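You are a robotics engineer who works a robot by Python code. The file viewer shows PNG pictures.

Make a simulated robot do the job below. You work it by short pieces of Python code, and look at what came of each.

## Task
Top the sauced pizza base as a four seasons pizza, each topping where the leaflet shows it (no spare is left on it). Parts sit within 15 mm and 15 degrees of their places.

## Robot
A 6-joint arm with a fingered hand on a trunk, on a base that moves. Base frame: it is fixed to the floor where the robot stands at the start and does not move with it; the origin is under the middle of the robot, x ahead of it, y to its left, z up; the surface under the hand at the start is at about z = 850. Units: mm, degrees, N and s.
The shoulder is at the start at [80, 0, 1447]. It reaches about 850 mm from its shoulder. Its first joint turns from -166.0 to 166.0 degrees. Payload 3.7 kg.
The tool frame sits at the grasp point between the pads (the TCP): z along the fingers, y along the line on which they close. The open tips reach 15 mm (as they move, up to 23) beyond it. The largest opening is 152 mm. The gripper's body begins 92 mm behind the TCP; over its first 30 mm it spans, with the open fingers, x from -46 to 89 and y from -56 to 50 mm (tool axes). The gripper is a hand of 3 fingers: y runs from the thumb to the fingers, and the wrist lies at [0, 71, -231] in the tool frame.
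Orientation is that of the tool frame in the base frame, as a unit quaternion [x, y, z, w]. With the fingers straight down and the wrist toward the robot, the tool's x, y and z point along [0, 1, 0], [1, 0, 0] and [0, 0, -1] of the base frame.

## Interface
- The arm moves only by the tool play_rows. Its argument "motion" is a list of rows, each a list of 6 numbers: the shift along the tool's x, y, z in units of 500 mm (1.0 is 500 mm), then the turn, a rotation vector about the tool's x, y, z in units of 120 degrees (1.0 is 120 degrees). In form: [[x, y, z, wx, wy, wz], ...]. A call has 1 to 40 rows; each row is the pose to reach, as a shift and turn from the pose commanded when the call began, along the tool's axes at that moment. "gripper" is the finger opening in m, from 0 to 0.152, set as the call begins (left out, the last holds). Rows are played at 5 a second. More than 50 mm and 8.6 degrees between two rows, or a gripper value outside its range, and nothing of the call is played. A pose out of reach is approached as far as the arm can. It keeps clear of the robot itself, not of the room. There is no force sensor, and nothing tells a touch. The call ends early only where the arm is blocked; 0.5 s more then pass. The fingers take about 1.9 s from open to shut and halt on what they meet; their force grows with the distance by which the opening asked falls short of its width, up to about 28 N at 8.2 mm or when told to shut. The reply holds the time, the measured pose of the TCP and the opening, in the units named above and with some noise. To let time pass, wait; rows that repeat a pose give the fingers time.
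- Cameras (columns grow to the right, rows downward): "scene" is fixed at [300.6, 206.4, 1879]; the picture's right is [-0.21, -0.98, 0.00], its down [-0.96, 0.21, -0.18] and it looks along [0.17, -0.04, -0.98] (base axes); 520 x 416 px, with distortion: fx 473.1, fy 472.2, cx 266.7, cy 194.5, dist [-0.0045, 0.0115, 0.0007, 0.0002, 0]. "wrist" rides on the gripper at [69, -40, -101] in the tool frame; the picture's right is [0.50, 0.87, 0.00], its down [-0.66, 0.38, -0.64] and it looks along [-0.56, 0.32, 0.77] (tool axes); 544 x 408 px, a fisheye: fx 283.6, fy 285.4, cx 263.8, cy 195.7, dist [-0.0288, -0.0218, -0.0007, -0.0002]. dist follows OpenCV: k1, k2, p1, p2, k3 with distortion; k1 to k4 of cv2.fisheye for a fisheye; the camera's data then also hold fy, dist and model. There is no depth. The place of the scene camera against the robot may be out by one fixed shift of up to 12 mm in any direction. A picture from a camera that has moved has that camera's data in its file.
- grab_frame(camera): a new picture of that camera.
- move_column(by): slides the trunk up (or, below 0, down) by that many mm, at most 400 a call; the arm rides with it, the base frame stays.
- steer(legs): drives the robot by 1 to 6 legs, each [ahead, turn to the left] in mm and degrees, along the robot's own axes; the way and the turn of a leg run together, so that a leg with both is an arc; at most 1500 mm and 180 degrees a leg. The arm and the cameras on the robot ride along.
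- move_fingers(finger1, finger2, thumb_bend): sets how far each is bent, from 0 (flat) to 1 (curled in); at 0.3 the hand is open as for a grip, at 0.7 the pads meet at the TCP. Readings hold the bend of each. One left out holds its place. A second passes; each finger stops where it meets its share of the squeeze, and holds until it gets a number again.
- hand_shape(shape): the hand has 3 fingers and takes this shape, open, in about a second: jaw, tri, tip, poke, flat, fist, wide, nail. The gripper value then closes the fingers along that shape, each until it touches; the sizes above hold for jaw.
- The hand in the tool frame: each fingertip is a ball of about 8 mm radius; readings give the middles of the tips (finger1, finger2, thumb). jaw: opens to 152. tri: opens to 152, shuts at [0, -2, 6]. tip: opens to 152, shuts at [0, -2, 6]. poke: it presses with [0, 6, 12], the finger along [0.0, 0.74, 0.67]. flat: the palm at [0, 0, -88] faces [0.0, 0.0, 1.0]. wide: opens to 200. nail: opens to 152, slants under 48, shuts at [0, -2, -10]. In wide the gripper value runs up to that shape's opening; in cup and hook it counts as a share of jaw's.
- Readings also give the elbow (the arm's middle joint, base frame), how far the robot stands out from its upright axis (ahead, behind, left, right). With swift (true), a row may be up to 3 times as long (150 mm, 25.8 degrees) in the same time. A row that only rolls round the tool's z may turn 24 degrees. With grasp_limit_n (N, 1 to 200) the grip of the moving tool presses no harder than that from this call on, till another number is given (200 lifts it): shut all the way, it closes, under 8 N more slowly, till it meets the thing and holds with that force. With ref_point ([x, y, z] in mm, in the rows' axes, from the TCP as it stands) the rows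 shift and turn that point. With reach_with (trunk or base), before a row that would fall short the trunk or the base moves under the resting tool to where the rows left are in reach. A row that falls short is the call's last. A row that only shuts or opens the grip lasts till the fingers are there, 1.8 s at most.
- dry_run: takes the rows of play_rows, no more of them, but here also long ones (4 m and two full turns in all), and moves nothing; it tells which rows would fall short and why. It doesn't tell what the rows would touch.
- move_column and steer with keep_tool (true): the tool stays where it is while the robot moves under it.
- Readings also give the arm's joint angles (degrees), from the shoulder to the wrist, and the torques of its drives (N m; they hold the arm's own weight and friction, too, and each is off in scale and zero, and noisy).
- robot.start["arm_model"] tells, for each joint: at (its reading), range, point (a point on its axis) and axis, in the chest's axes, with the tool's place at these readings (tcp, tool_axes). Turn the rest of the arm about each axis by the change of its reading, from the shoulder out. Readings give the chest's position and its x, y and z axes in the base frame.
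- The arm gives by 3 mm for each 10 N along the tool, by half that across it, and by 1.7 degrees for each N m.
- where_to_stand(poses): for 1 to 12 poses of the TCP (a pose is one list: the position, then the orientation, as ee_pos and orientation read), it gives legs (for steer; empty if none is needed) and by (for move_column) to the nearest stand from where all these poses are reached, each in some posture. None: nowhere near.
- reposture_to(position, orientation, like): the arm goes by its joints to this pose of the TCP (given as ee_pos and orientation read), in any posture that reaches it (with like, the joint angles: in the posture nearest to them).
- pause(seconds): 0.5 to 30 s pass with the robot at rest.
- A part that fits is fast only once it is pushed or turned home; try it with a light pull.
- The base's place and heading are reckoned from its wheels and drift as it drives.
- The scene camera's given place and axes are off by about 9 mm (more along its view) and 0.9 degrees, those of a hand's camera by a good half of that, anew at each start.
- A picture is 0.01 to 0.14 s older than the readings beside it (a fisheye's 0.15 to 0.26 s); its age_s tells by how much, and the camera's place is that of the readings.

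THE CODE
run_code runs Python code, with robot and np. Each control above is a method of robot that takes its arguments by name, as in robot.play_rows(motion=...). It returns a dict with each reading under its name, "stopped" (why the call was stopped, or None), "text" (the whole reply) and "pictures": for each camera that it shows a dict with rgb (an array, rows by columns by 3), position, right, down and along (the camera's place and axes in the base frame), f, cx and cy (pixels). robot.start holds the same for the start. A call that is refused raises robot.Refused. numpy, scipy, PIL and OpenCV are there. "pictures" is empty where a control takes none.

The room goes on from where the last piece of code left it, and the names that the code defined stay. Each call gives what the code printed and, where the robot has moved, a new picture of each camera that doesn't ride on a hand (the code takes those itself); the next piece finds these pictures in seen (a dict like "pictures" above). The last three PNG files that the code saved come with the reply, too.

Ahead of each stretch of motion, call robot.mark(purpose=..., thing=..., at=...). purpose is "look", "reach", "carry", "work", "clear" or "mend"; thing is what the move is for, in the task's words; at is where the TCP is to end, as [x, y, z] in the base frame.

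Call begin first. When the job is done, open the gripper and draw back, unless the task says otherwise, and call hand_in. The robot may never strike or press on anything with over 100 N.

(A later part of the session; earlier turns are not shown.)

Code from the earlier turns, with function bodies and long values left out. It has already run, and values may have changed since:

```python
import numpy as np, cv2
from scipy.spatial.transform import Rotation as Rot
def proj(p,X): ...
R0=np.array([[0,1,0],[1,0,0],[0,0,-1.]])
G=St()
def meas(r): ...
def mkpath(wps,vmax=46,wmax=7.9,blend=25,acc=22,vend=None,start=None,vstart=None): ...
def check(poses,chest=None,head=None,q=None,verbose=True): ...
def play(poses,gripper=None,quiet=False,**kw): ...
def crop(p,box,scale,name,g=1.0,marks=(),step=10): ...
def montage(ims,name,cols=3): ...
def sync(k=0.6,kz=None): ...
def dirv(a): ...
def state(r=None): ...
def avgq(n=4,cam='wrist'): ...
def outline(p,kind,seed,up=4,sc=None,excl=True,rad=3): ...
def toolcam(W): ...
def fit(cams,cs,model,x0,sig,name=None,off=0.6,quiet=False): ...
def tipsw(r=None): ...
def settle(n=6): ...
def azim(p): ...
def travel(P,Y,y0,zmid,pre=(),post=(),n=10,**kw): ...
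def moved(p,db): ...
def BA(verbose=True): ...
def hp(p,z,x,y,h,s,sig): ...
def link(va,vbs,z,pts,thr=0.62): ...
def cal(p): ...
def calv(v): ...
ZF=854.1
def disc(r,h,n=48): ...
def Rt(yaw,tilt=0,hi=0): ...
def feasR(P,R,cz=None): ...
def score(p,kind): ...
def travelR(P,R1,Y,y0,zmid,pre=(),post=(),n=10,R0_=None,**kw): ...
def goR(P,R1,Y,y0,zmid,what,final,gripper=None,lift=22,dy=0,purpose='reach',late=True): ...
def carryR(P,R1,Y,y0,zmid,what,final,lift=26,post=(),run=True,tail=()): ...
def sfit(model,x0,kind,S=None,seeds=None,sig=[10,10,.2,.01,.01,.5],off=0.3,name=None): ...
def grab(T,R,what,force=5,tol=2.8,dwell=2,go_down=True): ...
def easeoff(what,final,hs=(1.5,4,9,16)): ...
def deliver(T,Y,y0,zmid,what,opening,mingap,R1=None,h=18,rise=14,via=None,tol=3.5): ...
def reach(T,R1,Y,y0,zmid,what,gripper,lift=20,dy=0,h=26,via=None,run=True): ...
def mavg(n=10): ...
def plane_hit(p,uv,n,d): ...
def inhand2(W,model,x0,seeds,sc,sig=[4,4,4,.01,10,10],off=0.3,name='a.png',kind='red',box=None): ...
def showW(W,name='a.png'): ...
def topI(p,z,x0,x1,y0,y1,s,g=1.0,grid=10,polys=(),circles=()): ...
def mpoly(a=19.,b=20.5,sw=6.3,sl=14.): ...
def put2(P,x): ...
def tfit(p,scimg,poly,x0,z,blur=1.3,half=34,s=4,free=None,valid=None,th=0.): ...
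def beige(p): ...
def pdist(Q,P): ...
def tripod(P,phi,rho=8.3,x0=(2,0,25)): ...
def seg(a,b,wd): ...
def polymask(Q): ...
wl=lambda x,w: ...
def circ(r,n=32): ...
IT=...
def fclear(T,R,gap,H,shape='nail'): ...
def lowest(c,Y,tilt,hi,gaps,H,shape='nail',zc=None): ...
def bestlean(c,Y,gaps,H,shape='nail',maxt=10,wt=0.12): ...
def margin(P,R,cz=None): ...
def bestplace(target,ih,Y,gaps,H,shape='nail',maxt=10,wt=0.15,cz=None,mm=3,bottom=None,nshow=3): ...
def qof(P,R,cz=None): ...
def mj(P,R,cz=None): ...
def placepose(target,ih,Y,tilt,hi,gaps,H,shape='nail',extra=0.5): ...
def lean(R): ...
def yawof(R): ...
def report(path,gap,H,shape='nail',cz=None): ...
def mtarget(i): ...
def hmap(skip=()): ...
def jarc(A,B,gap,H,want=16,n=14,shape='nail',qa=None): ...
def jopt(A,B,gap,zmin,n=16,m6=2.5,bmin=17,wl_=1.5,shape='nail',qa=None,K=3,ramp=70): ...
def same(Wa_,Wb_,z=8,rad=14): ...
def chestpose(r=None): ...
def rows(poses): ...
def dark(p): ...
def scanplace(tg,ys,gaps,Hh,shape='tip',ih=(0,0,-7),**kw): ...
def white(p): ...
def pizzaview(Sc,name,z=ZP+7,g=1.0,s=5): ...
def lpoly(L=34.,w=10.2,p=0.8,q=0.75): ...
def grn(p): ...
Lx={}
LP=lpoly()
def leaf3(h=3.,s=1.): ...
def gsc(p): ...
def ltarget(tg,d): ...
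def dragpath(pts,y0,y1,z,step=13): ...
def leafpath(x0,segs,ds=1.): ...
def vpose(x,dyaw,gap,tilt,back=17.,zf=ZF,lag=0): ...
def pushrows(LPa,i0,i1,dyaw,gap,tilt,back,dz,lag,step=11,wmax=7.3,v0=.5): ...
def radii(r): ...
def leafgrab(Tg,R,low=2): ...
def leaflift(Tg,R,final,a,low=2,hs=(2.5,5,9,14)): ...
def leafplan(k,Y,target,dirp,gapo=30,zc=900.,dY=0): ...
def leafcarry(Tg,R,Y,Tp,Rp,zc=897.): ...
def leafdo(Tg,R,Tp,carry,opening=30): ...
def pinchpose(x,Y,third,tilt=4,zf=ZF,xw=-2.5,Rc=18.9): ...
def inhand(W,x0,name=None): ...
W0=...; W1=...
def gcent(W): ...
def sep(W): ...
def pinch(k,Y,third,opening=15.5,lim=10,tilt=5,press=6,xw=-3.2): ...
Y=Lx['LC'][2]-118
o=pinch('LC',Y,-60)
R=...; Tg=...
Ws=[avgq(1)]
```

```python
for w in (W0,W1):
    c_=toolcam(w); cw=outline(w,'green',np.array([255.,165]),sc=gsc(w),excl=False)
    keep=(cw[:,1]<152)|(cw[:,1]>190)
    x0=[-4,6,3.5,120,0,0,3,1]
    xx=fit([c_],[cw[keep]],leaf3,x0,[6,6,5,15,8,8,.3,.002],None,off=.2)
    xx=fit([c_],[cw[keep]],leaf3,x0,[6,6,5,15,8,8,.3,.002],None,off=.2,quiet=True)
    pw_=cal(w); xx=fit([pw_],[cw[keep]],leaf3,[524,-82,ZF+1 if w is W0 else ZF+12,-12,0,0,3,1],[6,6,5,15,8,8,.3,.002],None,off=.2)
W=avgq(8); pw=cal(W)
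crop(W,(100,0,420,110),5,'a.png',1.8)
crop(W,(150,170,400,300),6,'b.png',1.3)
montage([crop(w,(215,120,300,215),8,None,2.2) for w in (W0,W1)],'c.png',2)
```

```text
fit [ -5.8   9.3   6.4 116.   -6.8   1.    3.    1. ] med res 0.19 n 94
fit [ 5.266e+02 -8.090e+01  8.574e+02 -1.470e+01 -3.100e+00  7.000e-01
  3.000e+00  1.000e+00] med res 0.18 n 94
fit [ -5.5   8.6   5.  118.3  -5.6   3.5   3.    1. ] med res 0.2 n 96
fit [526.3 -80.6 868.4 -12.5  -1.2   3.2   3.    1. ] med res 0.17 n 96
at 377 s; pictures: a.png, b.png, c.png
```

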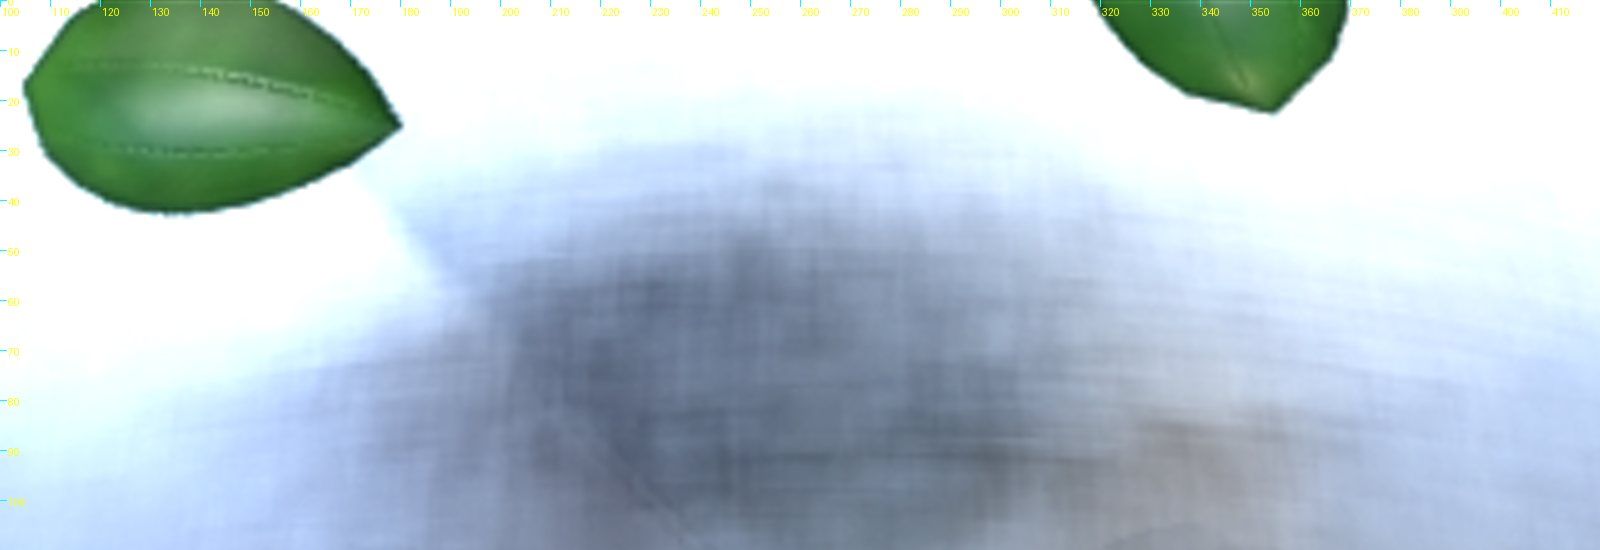

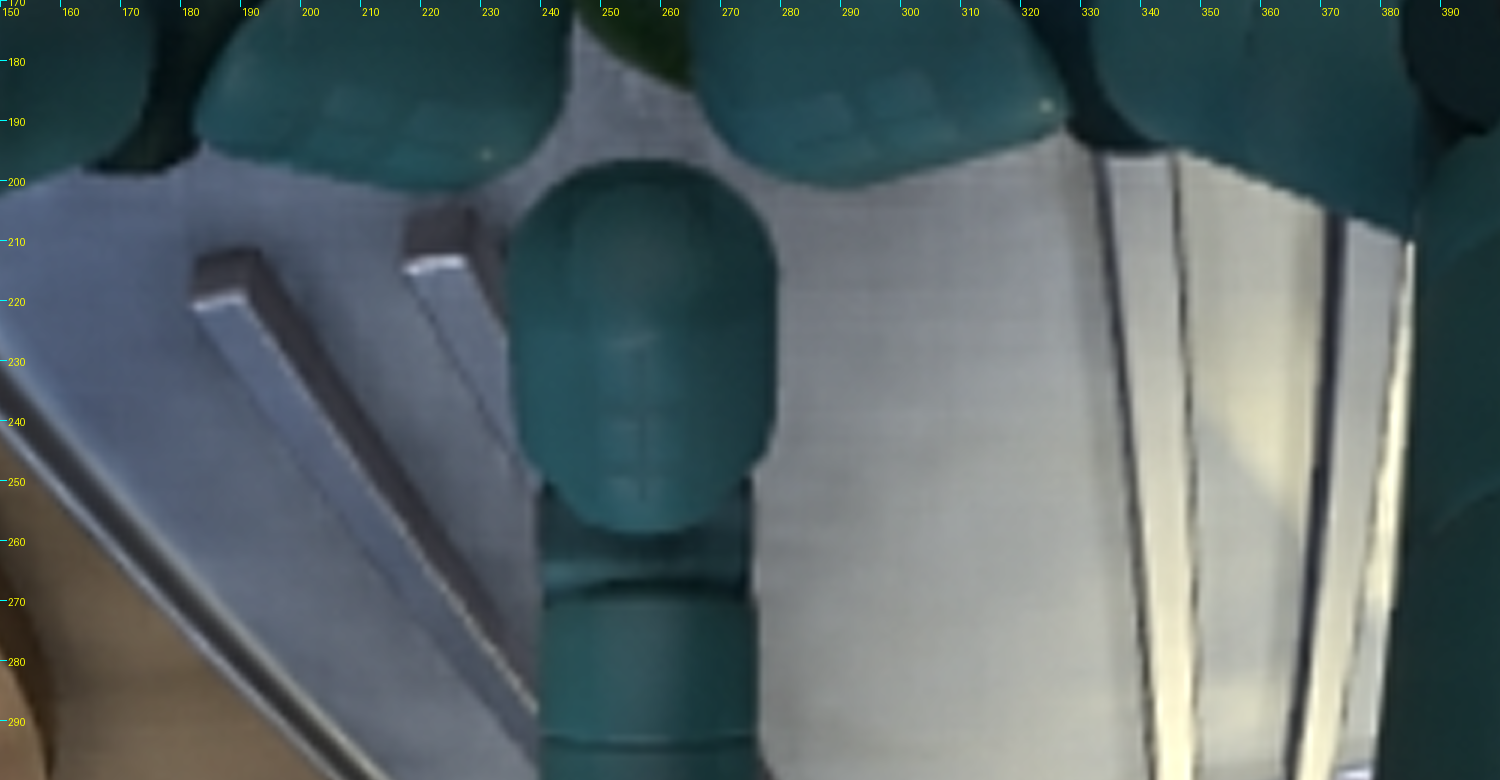

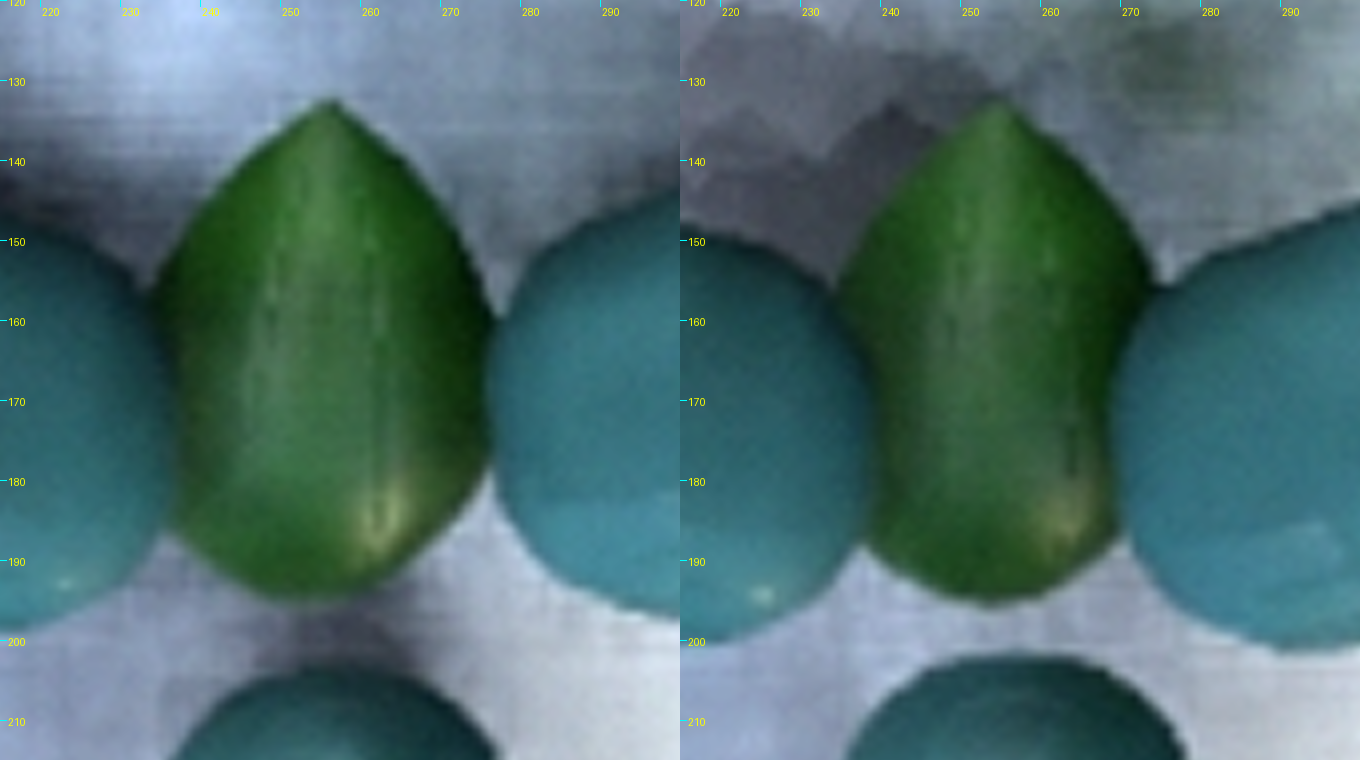

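```python
robot.mark(purpose='mend',thing='basil leaf',at=[float(v) for v in np.round(G.P+[-2,-2,2])])
r=play([(G.P+[-2,-2,2],G.R)],gripper=31,grasp_limit_n=200)
def lookleaf(x0,name='b.png',n=3):
    W=settle(n); pw=cal(W); sd=proj(pw,np.array([x0[0],x0[1],ZF+2.]))
    cw=outline(W,'green',sd,sc=gsc(W),excl=True)
    if len(cw)<100: cw=outline(W,'green',sd,sc=gsc(W),excl=False)
    return W,fit([pw],[cw],leaf3,[x0[0],x0[1],ZF+1,x0[2],0,0,3,1],[4,4,.5,35,1,1,1.5,.02],name,off=.2)[[0,1,3]]
W,xc=lookleaf([515,-92,5]); state()
```

```text
t 377.6 pos [505.7 -89.5 866.7] err [-1.1 -1.   1. ] [ 0.15 -0.17  0.32] gap 27.8 stopped None
fit [ 5.111e+02 -9.000e+01  8.551e+02  4.500e+00 -4.000e-01  0.000e+00
  3.000e+00  1.000e+00] med res 0.18 n 169
tips [[21.2, 11.5, -10.1], [-21.3, 11.9, -9.9], [0.6, -23.8, -9.9]] bend [0.67, 0.67, 0.53] tq [-0.74, 18.15, 2.8, 5.64, 0.7, -0.36, -0.02] gap 29.8
at 378 s; pictures: scene, b.png
```

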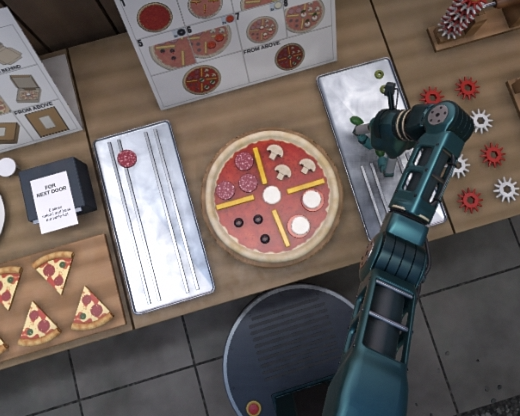

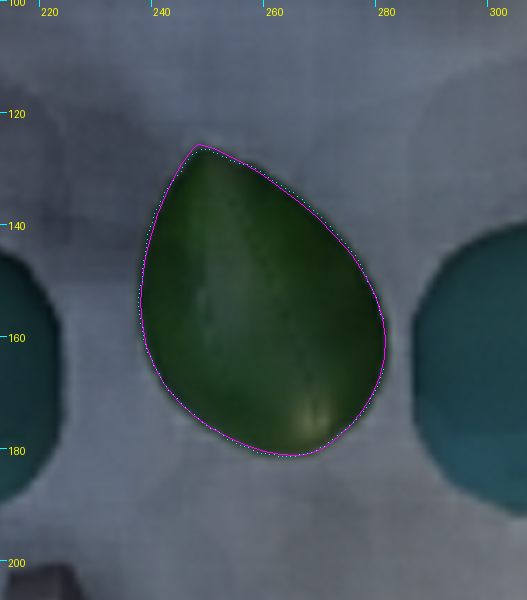

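```python
Lx['LC']=xc; IT['LC']=(LP,xc,ZF+5); sync(0.6,0.0001)
def setdown(k,Y,third,tilt=5,press=2.8,xw=-3.2):
    T,R=pinchpose(Lx[k],Y,third,tilt=tilt,xw=xw); Tg=T-[0,0,press]; q0=G.last['joint torques'][1]
    path=mkpath([(T+[0,0,8],R)],vstart=25,vend=25)+[(T+[0,0,3],R),(T-[0,0,0.5],R),(Tg,R)]; assert check(path)
    robot.mark(purpose='reach',thing='basil leaf',at=[float(v) for v in np.round(T)])
    r=play(path); state(); t=tipsw(); print(t.round(1),'rho',pdist(t[:,:2],put2(LP,Lx[k]))[0].round(1),'dJ2',round(r['joint torques'][1]-q0,1))
    return Tg,R
def fit6(w,x0):
    pw_=cal(w); cw=outline(w,'green',proj(pw_,np.array([x0[0],x0[1],ZF+3.])),sc=gsc(w),excl=False)
    keep=(cw[:,1]<150)|(cw[:,1]>190)|((cw[:,0]>243)&(cw[:,0]<266)&((cw[:,1]<156)|(cw[:,1]>184)))
    return fit([pw_],[cw[keep]],leaf3,[x0[0],x0[1],ZF+1.5,x0[2],0,0,3,1],[6,6,5,15,8,8,.3,.002],None,off=.2)
Y=Lx['LC'][2]-119.5; Tg,R=setdown('LC',Y,-60); Ws=[]
for g_ in (26.5,23):
    r=play([(Tg,R)],gripper=g_,grasp_limit_n=5); state(); Ws.append(avgq(1)); fit6(Ws[-1],Lx['LC'])
montage([crop(w,(200,110,320,230),6,None,2.2) for w in Ws],'a.png',2)
```

```text
n 6 q end [ 42.  48.   0.  40.  36. -98.  82.] min [  42.   45.    0.   40.   36. -101.   82.] max [ 42.  48.   0.  49.  38. -97.  94.]
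t 379.5 pos [497.4 -92.  852.2] err [-0.3 -0.8  2.3] [-0.07 -0.3  -0.42] gap 30.4 stopped None
tips [[20.2, 12.9, -9.8], [-21.3, 11.9, -9.9], [0.6, -23.8, -9.9]] bend [0.68, 0.67, 0.53] tq [0.05, 16.31, 3.09, 4.43, 0.43, -0.33, 0.02] gap 30.4
[[ 510.9 -112.2  861.1]
 [ 473.9  -93.5  864.1]
 [ 508.9  -70.7  861. ]] rho [12.  20.4  9.3] dJ2 -1.8
t 380.2 pos [496.3 -90.8 851.2] err [-1.4  0.4  1.3] [-0.05 -0.19 -0.42] gap 27.0 stopped None
tips [[17.6, 9.6, -12.0], [-16.1, 8.6, -11.3], [-0.6, -20.0, -12.0]] bend [0.71, 0.71, 0.56] tq [0.55, 17.53, 3.22, 5.26, 0.37, -0.47, 0.05] gap 27.0
fit [ 5.128e+02 -8.910e+01  8.586e+02  4.700e+00 -3.100e+00  4.000e-01
  3.000e+00  1.000e+00] med res 0.2 n 102
t 381.0 pos [496.3 -90.8 851.4] err [-1.4  0.4  1.5] [-0.05 -0.19 -0.42] gap 22.4 stopped None
tips [[13.9, 7.9, -12.1], [-14.5, 8.2, -12.8], [0.2, -17.6, -10.5]] bend [0.72, 0.73, 0.57] tq [0.0, 16.51, 2.98, 4.88, 0.41, -0.46, 0.09] gap 22.4
fit [512.7 -87.2 859.4   3.8  -2.7   1.2   3.    1. ] med res 0.16 n 101
at 381 s; pictures: scene, a.png
```

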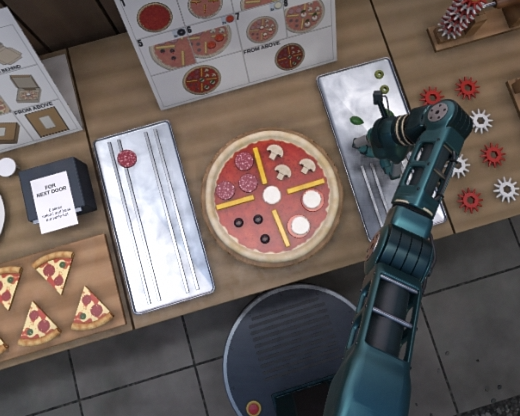

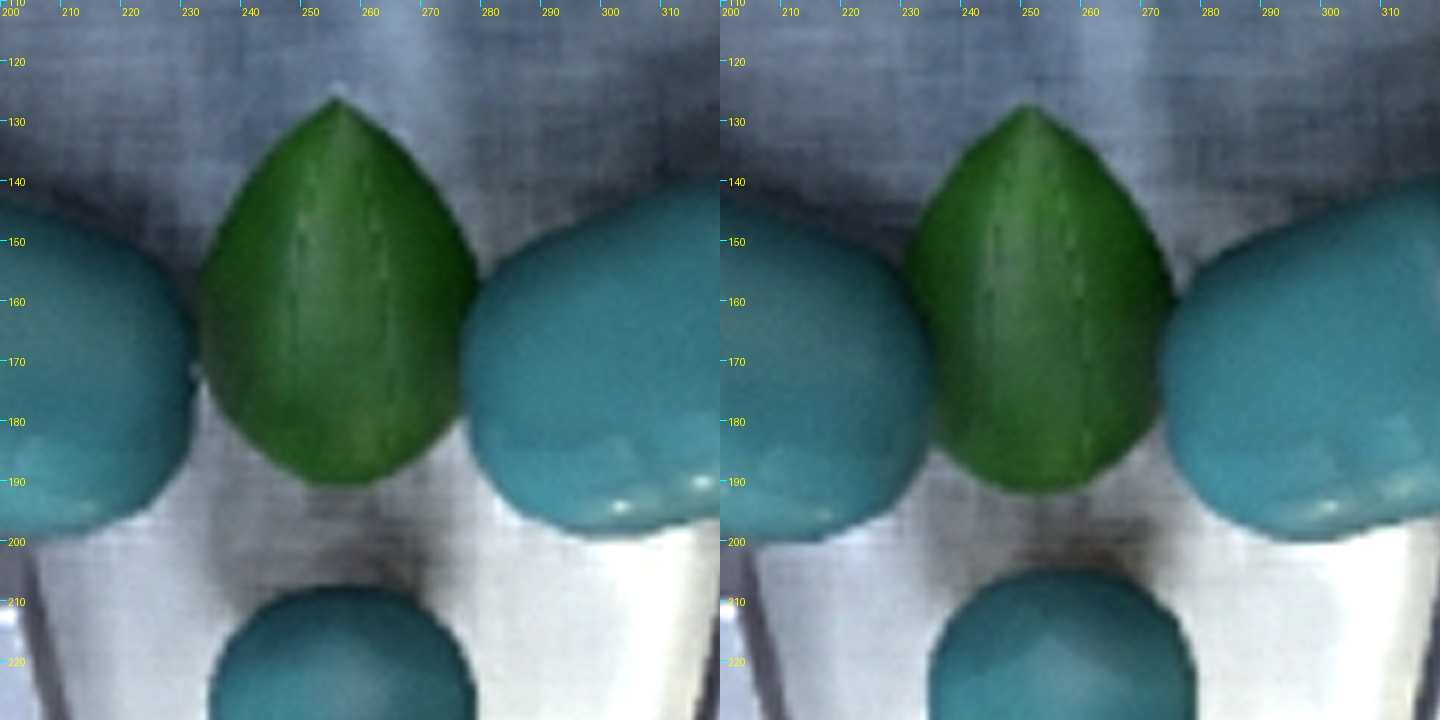

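```python
def tippix(w,x,z=ZF+1):
    Q=put2(np.array([[17,0],[-17,0],[-3.5,10.2],[-3.5,-10.2]],float),np.array(x,float)); return proj(cal(w),np.c_[Q,np.full(4,z)]).round(1).tolist()
def ext(w):
    cw=outline(w,'green',np.array([255.,165]),sc=gsc(w),excl=False); return cw[cw[:,1].argmin()].round(1),cw[cw[:,1].argmax()].round(1)
print('D0',tippix(W0,[527.6,-82.9,-13.8]),ext(W0))
print('D1',ext(W1))
for w in Ws: print('now',tippix(w,Lx['LC']),ext(w))
print('hover',tippix(W,Lx['LC']),ext(W))
```

```text
D0 [[260.3, 125.2], [257.6, 190.9], [234.1, 167.0], [282.8, 168.3]] (array([254.6, 133.4]), array([252.1, 195.4]))
D1 (array([253.6, 132.6]), array([252.6, 195.1]))
now [[258.2, 124.3], [259.5, 190.5], [234.7, 167.2], [283.4, 166.8]] (array([255.4, 126.9]), array([254.6, 191.6]))
now [[258.5, 124.3], [259.8, 190.4], [235.0, 167.2], [283.7, 166.8]] (array([250.1, 127.9]), array([253.1, 193.4]))
hover [[248.3, 125.3], [267.6, 181.6], [240.3, 165.6], [281.6, 156.8]] (array([248.9, 126.6]), array([262.6, 181.4]))
at 381 s; pictures: none, as the robot has not moved
```

```python
r=play([(Tg,R)],gripper=19.5,grasp_limit_n=5); state(); Ws.append(avgq(1)); print(ext(Ws[-1]))
Ws.append(settle(1)); state(); print(ext(Ws[-1]),meas(G.last)[0])
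montage([crop(w,(200,110,320,230),5,None,2.2) for w in Ws[-3:]],'a.png',3)
```

```text
t 381.7 pos [496.2 -90.7 851.6] err [-1.5  0.5  1.7] [-0.05 -0.19 -0.42] gap 18.5 stopped None
tips [[12.7, 7.9, -13.4], [-11.4, 7.1, -12.7], [0.5, -16.5, -10.4]] bend [0.73, 0.73, 0.57] tq [0.26, 15.83, 3.21, 5.22, 0.31, -0.53, 0.06] gap 18.5
(array([251.1, 128.6]), array([253.1, 193.4]))
tips [[12.8, 8.0, -11.3], [-13.4, 8.1, -11.0], [-0.1, -17.5, -10.4]] bend [0.72, 0.72, 0.58] tq [-0.21, 16.04, 3.03, 4.8, 0.28, -0.46, 0.0] gap 17.4
(array([252.1, 128.4]), array([253.4, 192.9])) [497.1 -90.7 852.4]
at 382 s; pictures: scene, a.png
```

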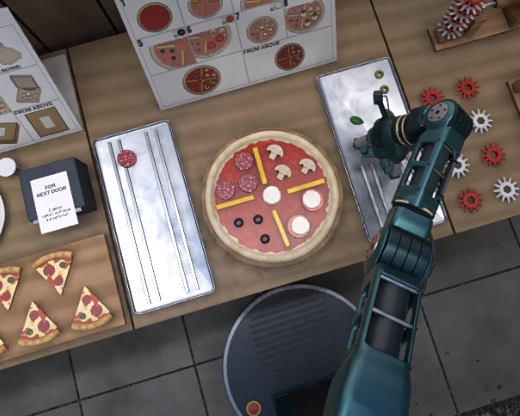

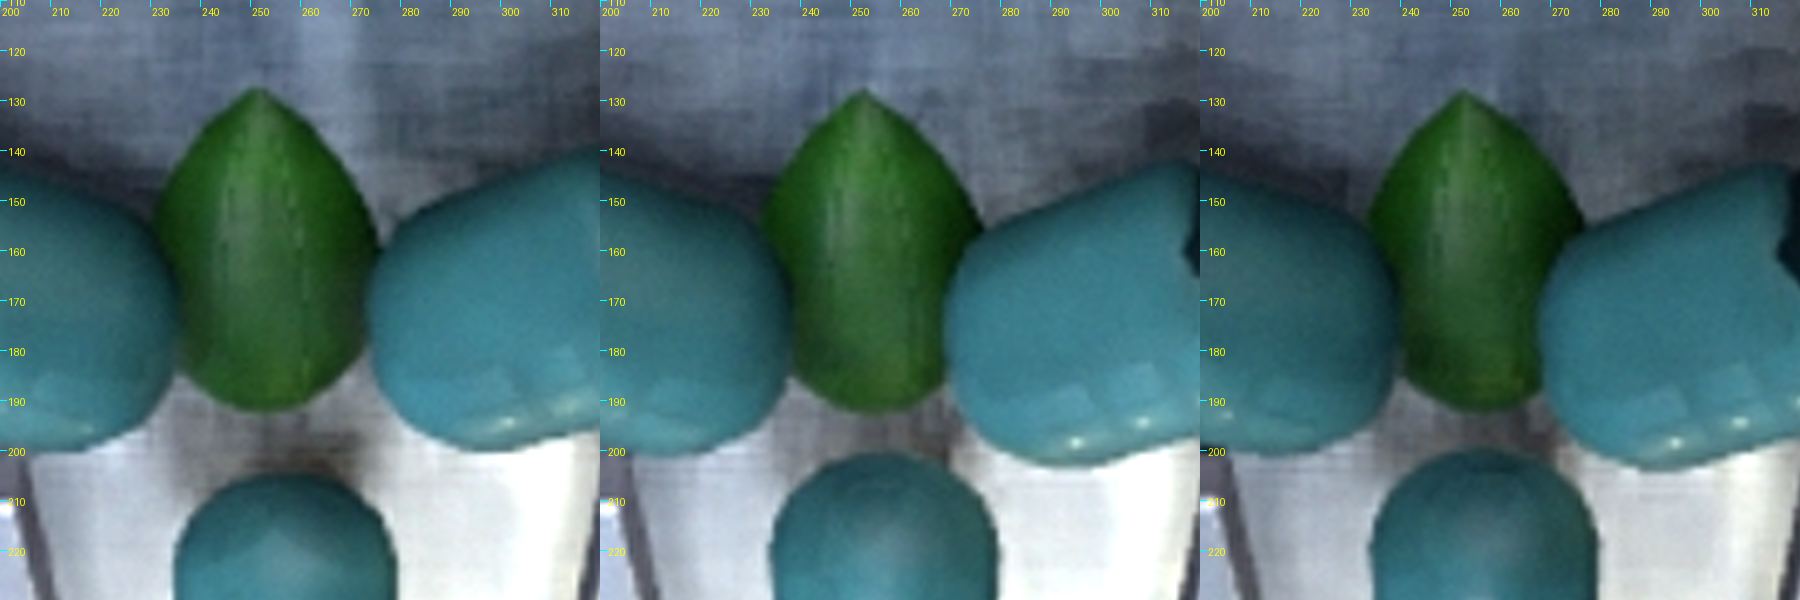

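```python
r=play([(Tg+[0,0,0.7],R)],gripper=16,grasp_limit_n=4); state(); Ws.append(avgq(1)); print(ext(Ws[-1]))
Ws.append(settle(1)); state(); print(ext(Ws[-1]),meas(G.last)[0])
montage([crop(w,(200,110,320,230),5,None,2.2) for w in Ws[-3:]],'a.png',3)
```

```text
t 382.9 pos [497.1 -90.7 852.3] err [-0.6  0.5  1.7] [-0.05 -0.19 -0.42] gap 16.4 stopped None
tips [[12.0, 6.9, -12.0], [-10.9, 5.2, -12.0], [-0.1, -17.5, -10.4]] bend [0.73, 0.74, 0.58] tq [0.02, 16.48, 3.26, 4.77, 0.36, -0.53, 0.02] gap 16.4
(array([252.1, 128.1]), array([254.9, 193.1]))
tips [[12.0, 6.9, -12.0], [-10.9, 6.0, -11.4], [0.5, -16.1, -9.6]] bend [0.73, 0.73, 0.58] tq [0.1, 16.03, 2.94, 5.27, 0.29, -0.46, 0.04] gap 15.4
(array([252.1, 128.6]), array([254.6, 192.4])) [497.1 -90.6 852.7]
at 383 s; pictures: scene, a.png
```

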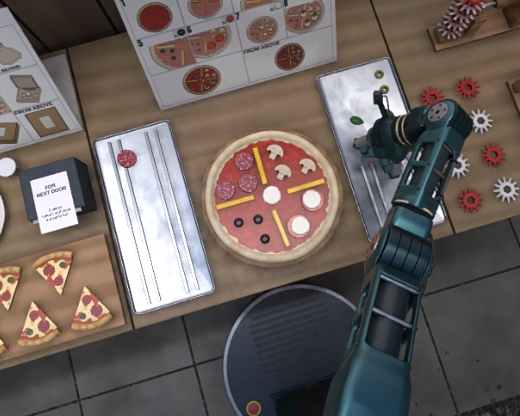

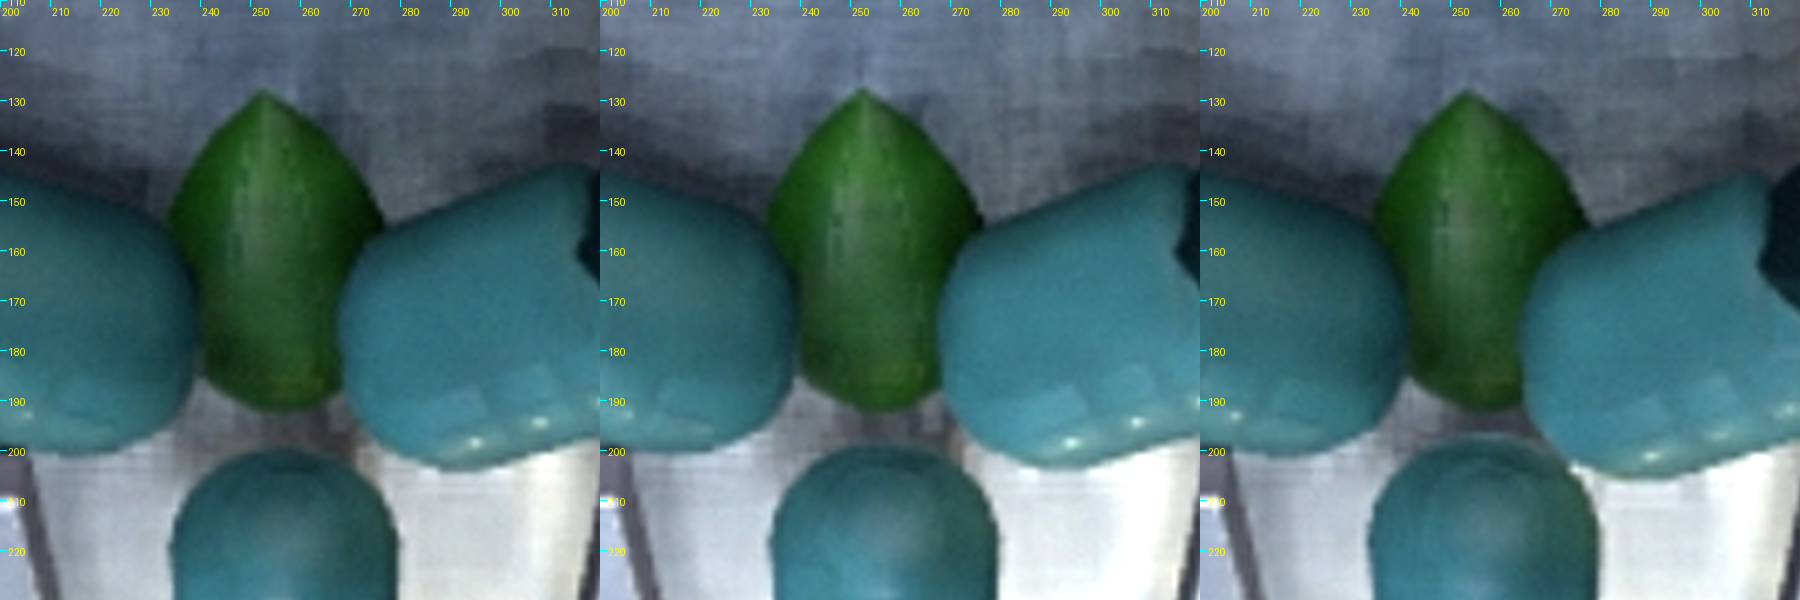

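```python
robot.mark(purpose='carry',thing='basil leaf',at=[449,178,884])
r=play([(Tg+[0,0,h],R) for h in (1.7,2.7,3.7,5.5,9,13)]); state()
Ws=[avgq(1)]; Ws.append(settle(1)); state(); Ws.append(settle(1)); state()
for w in Ws: print(ext(w))
montage([crop(w,(200,100,320,220),5,None,2.4) for w in Ws],'a.png',3)
```

```text
t 385.0 pos [497.6 -90.7 864.4] err [-0.1  0.5  1.5] [-0.05 -0.19 -0.42] gap 15.5 stopped None
tips [[12.4, 8.7, -9.9], [-13.5, 7.3, -10.3], [0.5, -16.1, -9.6]] bend [0.72, 0.72, 0.58] tq [-0.05, 18.08, 3.18, 5.69, 0.61, -0.43, 0.01] gap 15.5
tips [[13.6, 8.1, -10.6], [-13.5, 7.3, -10.3], [0.5, -16.1, -9.6]] bend [0.72, 0.72, 0.58] tq [-0.05, 18.07, 3.49, 5.84, 0.69, -0.5, 0.07] gap 15.1
tips [[13.6, 8.1, -10.6], [-13.5, 7.3, -10.3], [0.5, -16.1, -9.6]] bend [0.72, 0.72, 0.58] tq [0.0, 17.96, 2.96, 5.9, 0.66, -0.47, 0.01] gap 15.1
(array([257.1, 124.4]), array([253.4, 182.9]))
(array([260.1, 114.4]), array([265.1, 175.4]))
(array([260.6, 114.1]), array([264.6, 175.4]))
at 386 s; pictures: scene, a.png
```

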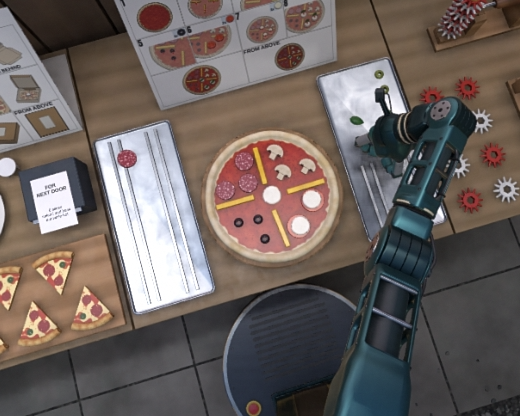

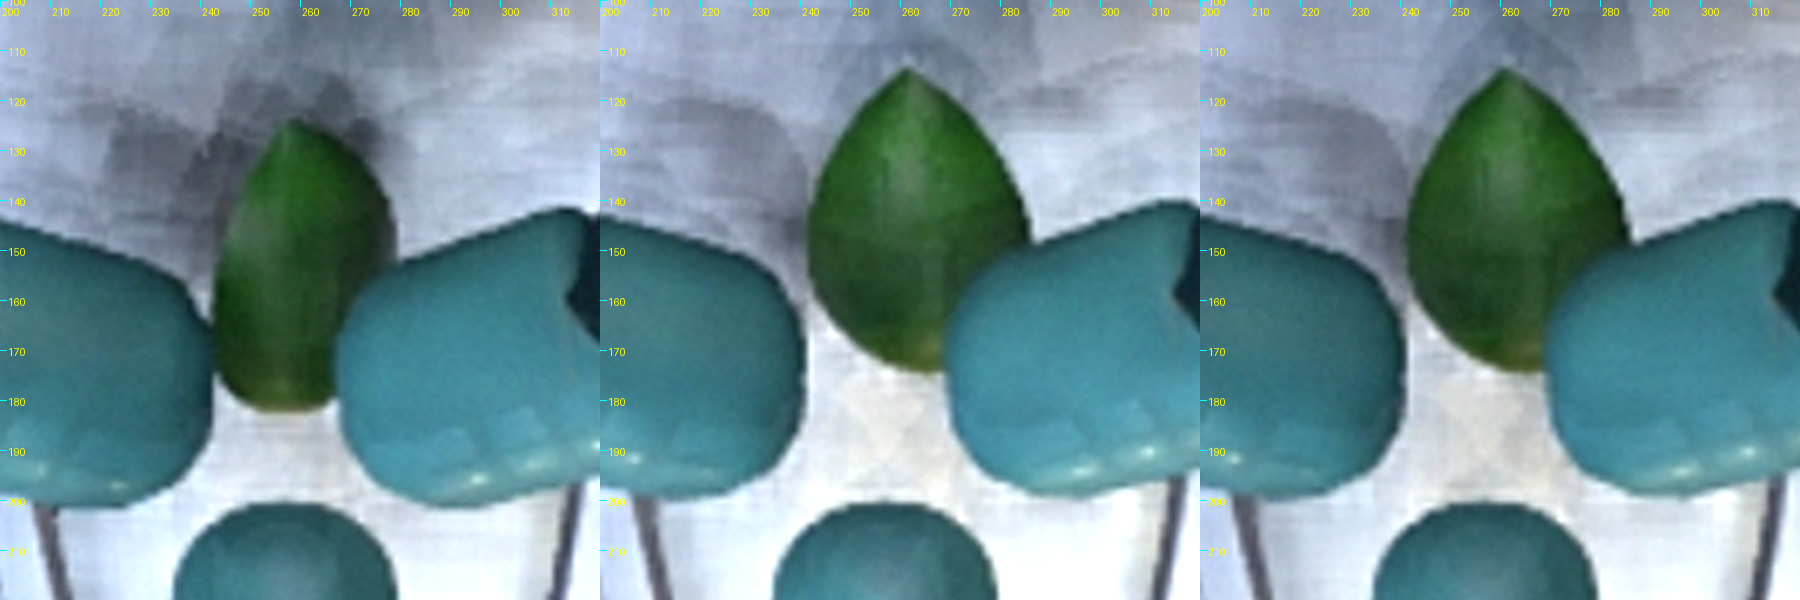

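```python
robot.mark(purpose='mend',thing='basil leaf',at=[float(v) for v in np.round(G.P+[0,-3,0])])
r=play([(G.P+[0,-3,0],G.R)],gripper=29,grasp_limit_n=200)
W,xc=lookleaf([512,-95,4]); state()
Lx['LC']=xc; IT['LC']=(LP,xc,ZF+5)
def pinchpose(x,Y,third,tilt=4,zf=ZF,xw=-2.5,Rc=18.9,roll=0):
    """roll>0: the finger on the leaf's right flank is lower"""
    R=Rot.from_rotvec(np.radians(roll)*dirv(Y+third+180)).as_matrix()@Rt(Y,tilt,Y+third); mid=-0.5*Rc*dirv(third)+[0,0,10.0]
    c=np.r_[x[:2]+xw*dirv(x[2])[:2],zf+7.7]
    return c-R@R0.T@mid,R
def setdown(k,Y,third,tilt=5,press=2.8,xw=-3.2,roll=0):
    T,R=pinchpose(Lx[k],Y,third,tilt=tilt,xw=xw,roll=roll); Tg=T-[0,0,press]; q0=G.last['joint torques'][1]
    path=mkpath([(T+[0,0,8],R)],vstart=25,vend=25)+[(T+[0,0,3],R),(T-[0,0,0.5],R),(Tg,R)]; assert check(path)
    robot.mark(purpose='reach',thing='basil leaf',at=[float(v) for v in np.round(T)])
    r=play(path); state(); t=tipsw(); print(t.round(1),'rho',pdist(t[:,:2],put2(LP,Lx[k]))[0].round(1),'dJ2',round(r['joint torques'][1]-q0,1))
    return Tg,R
Y=Lx['LC'][2]-119.5; T,R=pinchpose(Lx['LC'],Y,-60,tilt=5,xw=-2,roll=2); print(fclear(T,R,29,hmap(('LC',))),mj(T-[0,0,5],R))
```

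```text
t 387.0 pos [497.8 -94.3 864.2] err [ 0.1 -0.1  1.3] [ 0.1  -0.1  -0.32] gap 26.6 stopped None
fit [ 5.104e+02 -9.330e+01  8.550e+02  6.800e+00 -1.000e-01 -1.000e-01
  3.000e+00  1.000e+00] med res 0.13 n 177
tips [[19.5, 11.4, -9.6], [-19.7, 10.5, -9.2], [-0.4, -22.6, -10.6]] bend [0.68, 0.68, 0.54] tq [-0.3, 17.88, 3.34, 5.98, 0.63, -0.48, 0.03] gap 27.0
(array([-1.42535349,  2.1881083 , -0.0747316 ]), array([[ 512.72612849, -112.63285179,  861.16229616],
       [ 476.91598847,  -97.69025249,  864.78204723],
       [ 507.77802529,  -74.00104526,  862.52236944]]))    far
at 387 s; pictures: scene, b.png
```

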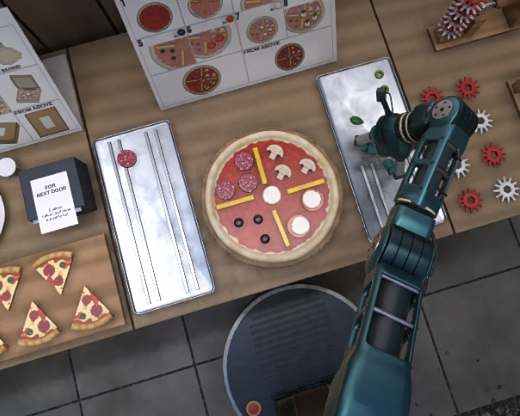

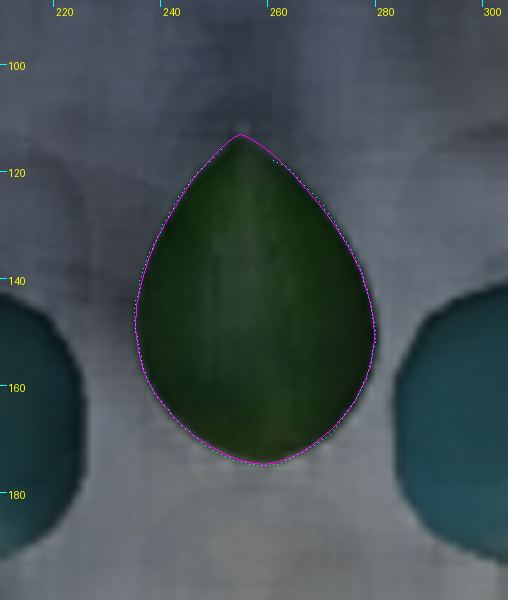

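```python
c_,h_=chestpose(); print(mj(T-[0,0,5],R,c_[2]-20))
robot.mark(purpose='reach',thing='basil leaf',at=[float(v) for v in np.round(T)])
r=robot.move_column(by=-20.,keep_tool=True); G.last=r; print(r['time'],r['chest position'],(meas(r)[0]-G.P).round(1)); sync(0.6,0.3)
Tg,R=setdown('LC',Y,-60,tilt=5,press=4.5,xw=-2,roll=2); Ws=[]
for g_ in (25,21.5):
    r=play([(Tg,R)],gripper=g_,grasp_limit_n=6); state(); Ws.append(avgq(1)); print(ext(Ws[-1]))
Ws.append(settle(1)); state(); print(ext(Ws[-1]),meas(G.last)[0],tippix(Ws[-1],Lx['LC']))
montage([crop(w,(200,110,320,230),5,None,2.2) for w in Ws],'a.png',3)
```

```text
J6  14 b22
388.4 [-24.2, 158.6, 1314.2] [-0.4 -0.5  1.4]
n 4 q end [  43.   51.    0.   35.   37. -101.   80.] min [  43.   51.    0.   35.   37. -103.   80.] max [  43.   51.    0.   40.   38. -101.   82.]
t 389.7 pos [498.6 -96.5 852.3] err [ 0.4 -2.   4.1] [-0.22 -0.18  0.  ] gap 28.7 stopped None
tips [[18.1, 10.7, -10.8], [-19.7, 10.5, -9.2], [-0.4, -22.6, -10.6]] bend [0.7, 0.68, 0.54] tq [-0.57, 15.0, 3.26, 4.51, 0.4, -0.21, -0.07] gap 28.7
[[ 512.1 -113.5  861.6]
 [ 477.3  -98.8  863.4]
 [ 507.8  -75.7  862.5]] rho [10.2 16.7  7.7] dJ2 -3.2
t 390.6 pos [499.1 -95.9 851.1] err [ 0.9 -1.4  2.9] [-0.19 -0.07  0.11] gap 23.5 stopped None
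tips [[14.8, 7.9, -12.7], [-12.8, 8.5, -12.7], [-0.1, -19.3, -11.9]] bend [0.72, 0.73, 0.56] tq [-0.15, 16.82, 3.15, 4.11, 0.28, -0.8, 0.13] gap 23.5
(array([253.9, 135.6]), array([254.6, 198.4]))
t 391.3 pos [498.4 -96.3 851.5] err [ 0.2 -1.8  3.3] [-0.19 -0.07  0.11] gap 20.6 stopped None
tips [[13.7, 8.1, -13.0], [-12.0, 6.6, -12.1], [0.4, -17.3, -11.0]] bend [0.72, 0.73, 0.56] tq [0.78, 15.32, 2.6, 4.16, 0.01, -0.55, 0.06] gap 20.6
(array([255.1, 134.1]), array([257.1, 196.6]))
tips [[14.4, 8.7, -11.8], [-14.2, 9.0, -10.8], [0.4, -17.3, -11.0]] bend [0.72, 0.72, 0.56] tq [0.13, 14.8, 2.8, 4.38, 0.07, -0.47, 0.07] gap 20.7
(array([255.4, 133.9]), array([257.4, 196.9])) [498.4 -96.3 851.9] [[254.3, 130.8], [255.6, 194.9], [231.3, 171.7], [279.1, 172.6]]
at 392 s; pictures: scene, a.png
```

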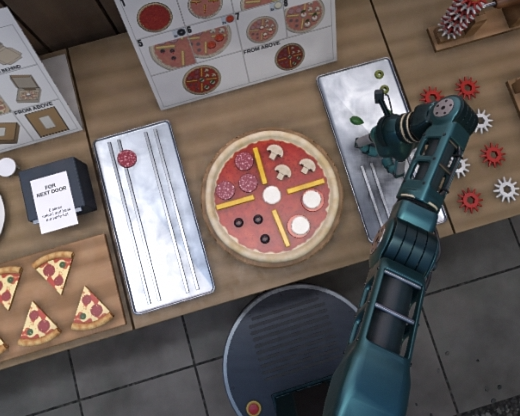

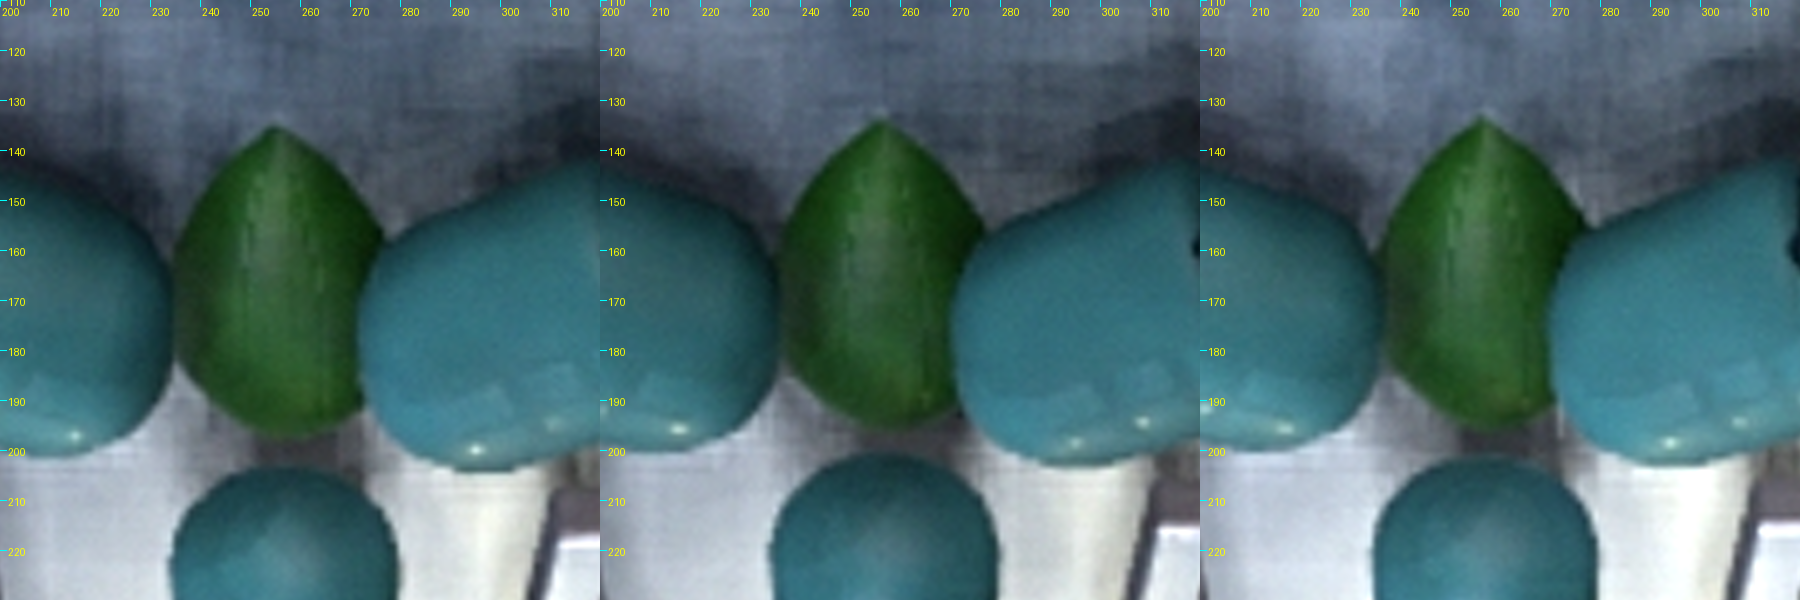

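```python
T2,R2=pinchpose(Lx['LC'],Y,-60,tilt=5,xw=-2,roll=-1); Tg2=T2-[0,0,5.2]; Tg2[:2]+=0
r=play([(0.5*(Tg+Tg2),Rot.from_rotvec(0.5*Rot.from_matrix(R2@R.T).as_rotvec()).as_matrix()@R),(Tg2,R2),(Tg2,R2)]); state(); Ws.append(avgq(1)); print(ext(Ws[-1]))
Ws.append(settle(1)); state(); print(ext(Ws[-1]),meas(G.last)[0],tippix(Ws[-1],Lx['LC'])); print(tipsw().round(1))
montage([crop(w,(200,110,320,230),5,None,2.2) for w in Ws[-3:]],'a.png',3)
```

```text
t 392.4 pos [499.  -95.  852.3] err [0.7 0.  4.8] [ 0.04 -0.54  0.13] gap 21.4 stopped None
tips [[15.7, 9.4, -12.2], [-15.6, 8.5, -9.6], [0.2, -18.9, -11.2]] bend [0.72, 0.71, 0.56] tq [0.54, 15.32, 2.91, 4.23, -0.03, -0.39, 0.02] gap 21.4
(array([255.4, 133.6]), array([255.1, 196.4]))
tips [[15.7, 9.4, -12.2], [-15.6, 8.5, -9.6], [0.2, -18.9, -11.2]] bend [0.72, 0.71, 0.56] tq [0.35, 15.14, 3.19, 4.45, -0.09, -0.34, 0.04] gap 21.4
(array([255.6, 133.4]), array([257.9, 196.4])) [499.  -95.1 852.2] [[254.4, 124.5], [255.7, 190.3], [231.1, 167.2], [279.4, 166.6]]
[[ 510.8 -109.5  863.9]
 [ 482.1  -96.7  863.2]
 [ 507.2  -77.4  862.3]]
at 393 s; pictures: scene, a.png
```

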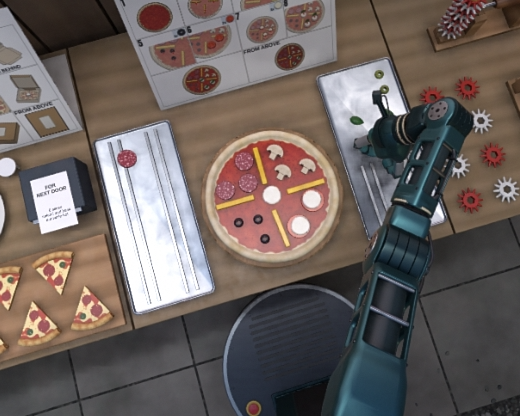

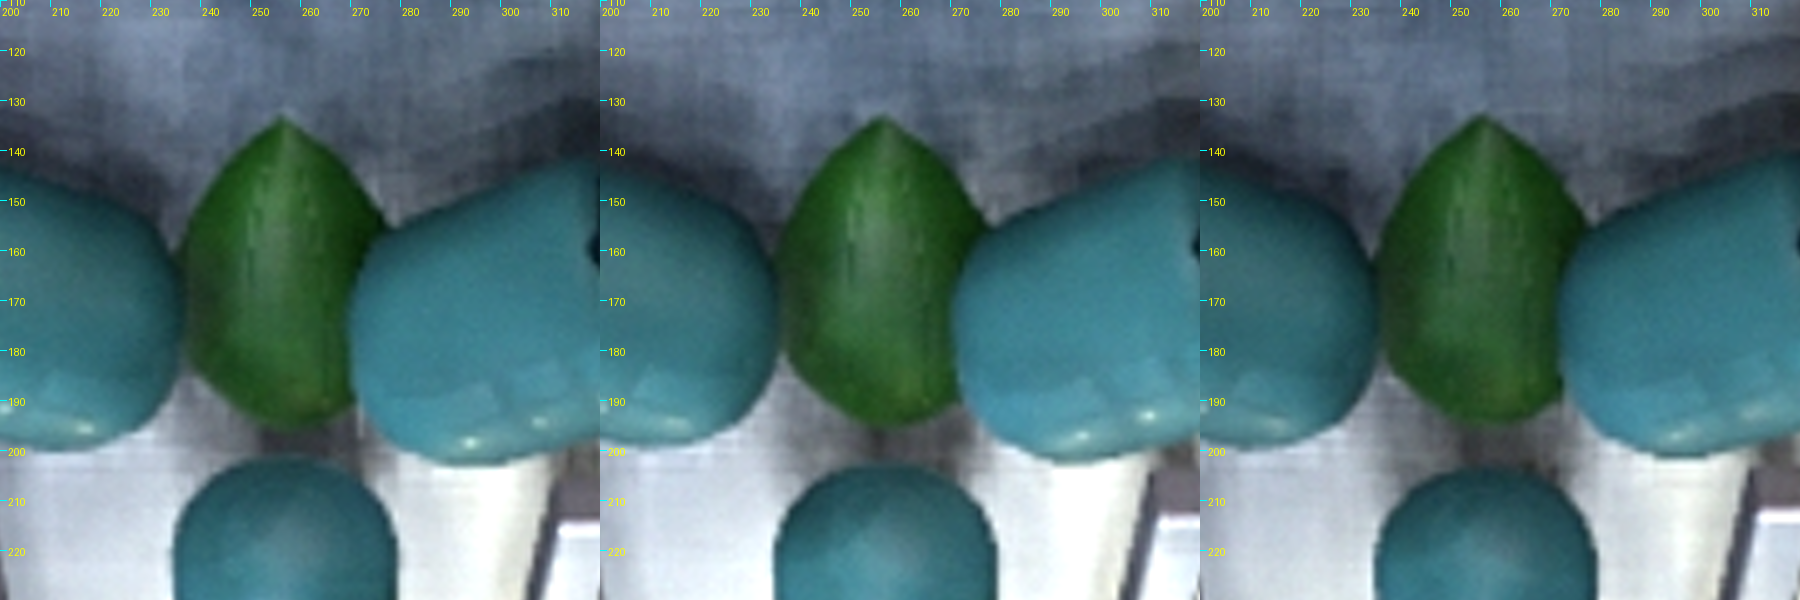

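```python
Tg,R=Tg2,R2
r=play([(Tg,R)],gripper=18,grasp_limit_n=5); state(); Ws.append(avgq(1)); print(ext(Ws[-1]))
Ws.append(settle(1)); state(); print(ext(Ws[-1]),meas(G.last)[0],tippix(Ws[-1],Lx['LC'])); print(tipsw().round(1))
montage([crop(w,(200,110,320,230),5,None,2.2) for w in Ws[-3:]],'a.png',3)
```

```text
t 393.6 pos [498.9 -94.9 851.8] err [0.6 0.1 4.3] [ 0.07 -0.42  0.24] gap 20.1 stopped None
tips [[13.3, 8.1, -12.9], [-12.3, 6.8, -12.8], [0.8, -17.3, -11.7]] bend [0.73, 0.73, 0.57] tq [0.45, 15.01, 3.26, 4.53, -0.05, -0.43, 0.06] gap 20.1
(array([255.9, 134.9]), array([254.9, 196.6]))
tips [[13.3, 8.1, -12.9], [-12.3, 6.8, -12.8], [0.8, -17.3, -11.7]] bend [0.73, 0.73, 0.57] tq [0.13, 14.25, 2.44, 4.4, 0.0, -0.54, 0.08] gap 19.9
(array([257.6, 136.1]), array([258.1, 197.1])) [498.4 -96.3 851.8] [[256.9, 129.6], [257.8, 194.6], [233.4, 171.8], [281.6, 171.2]]
[[ 508.6 -108.5  864.3]
 [ 485.5  -97.5  865.7]
 [ 506.7  -80.3  862.5]]
at 394 s; pictures: scene, a.png
```

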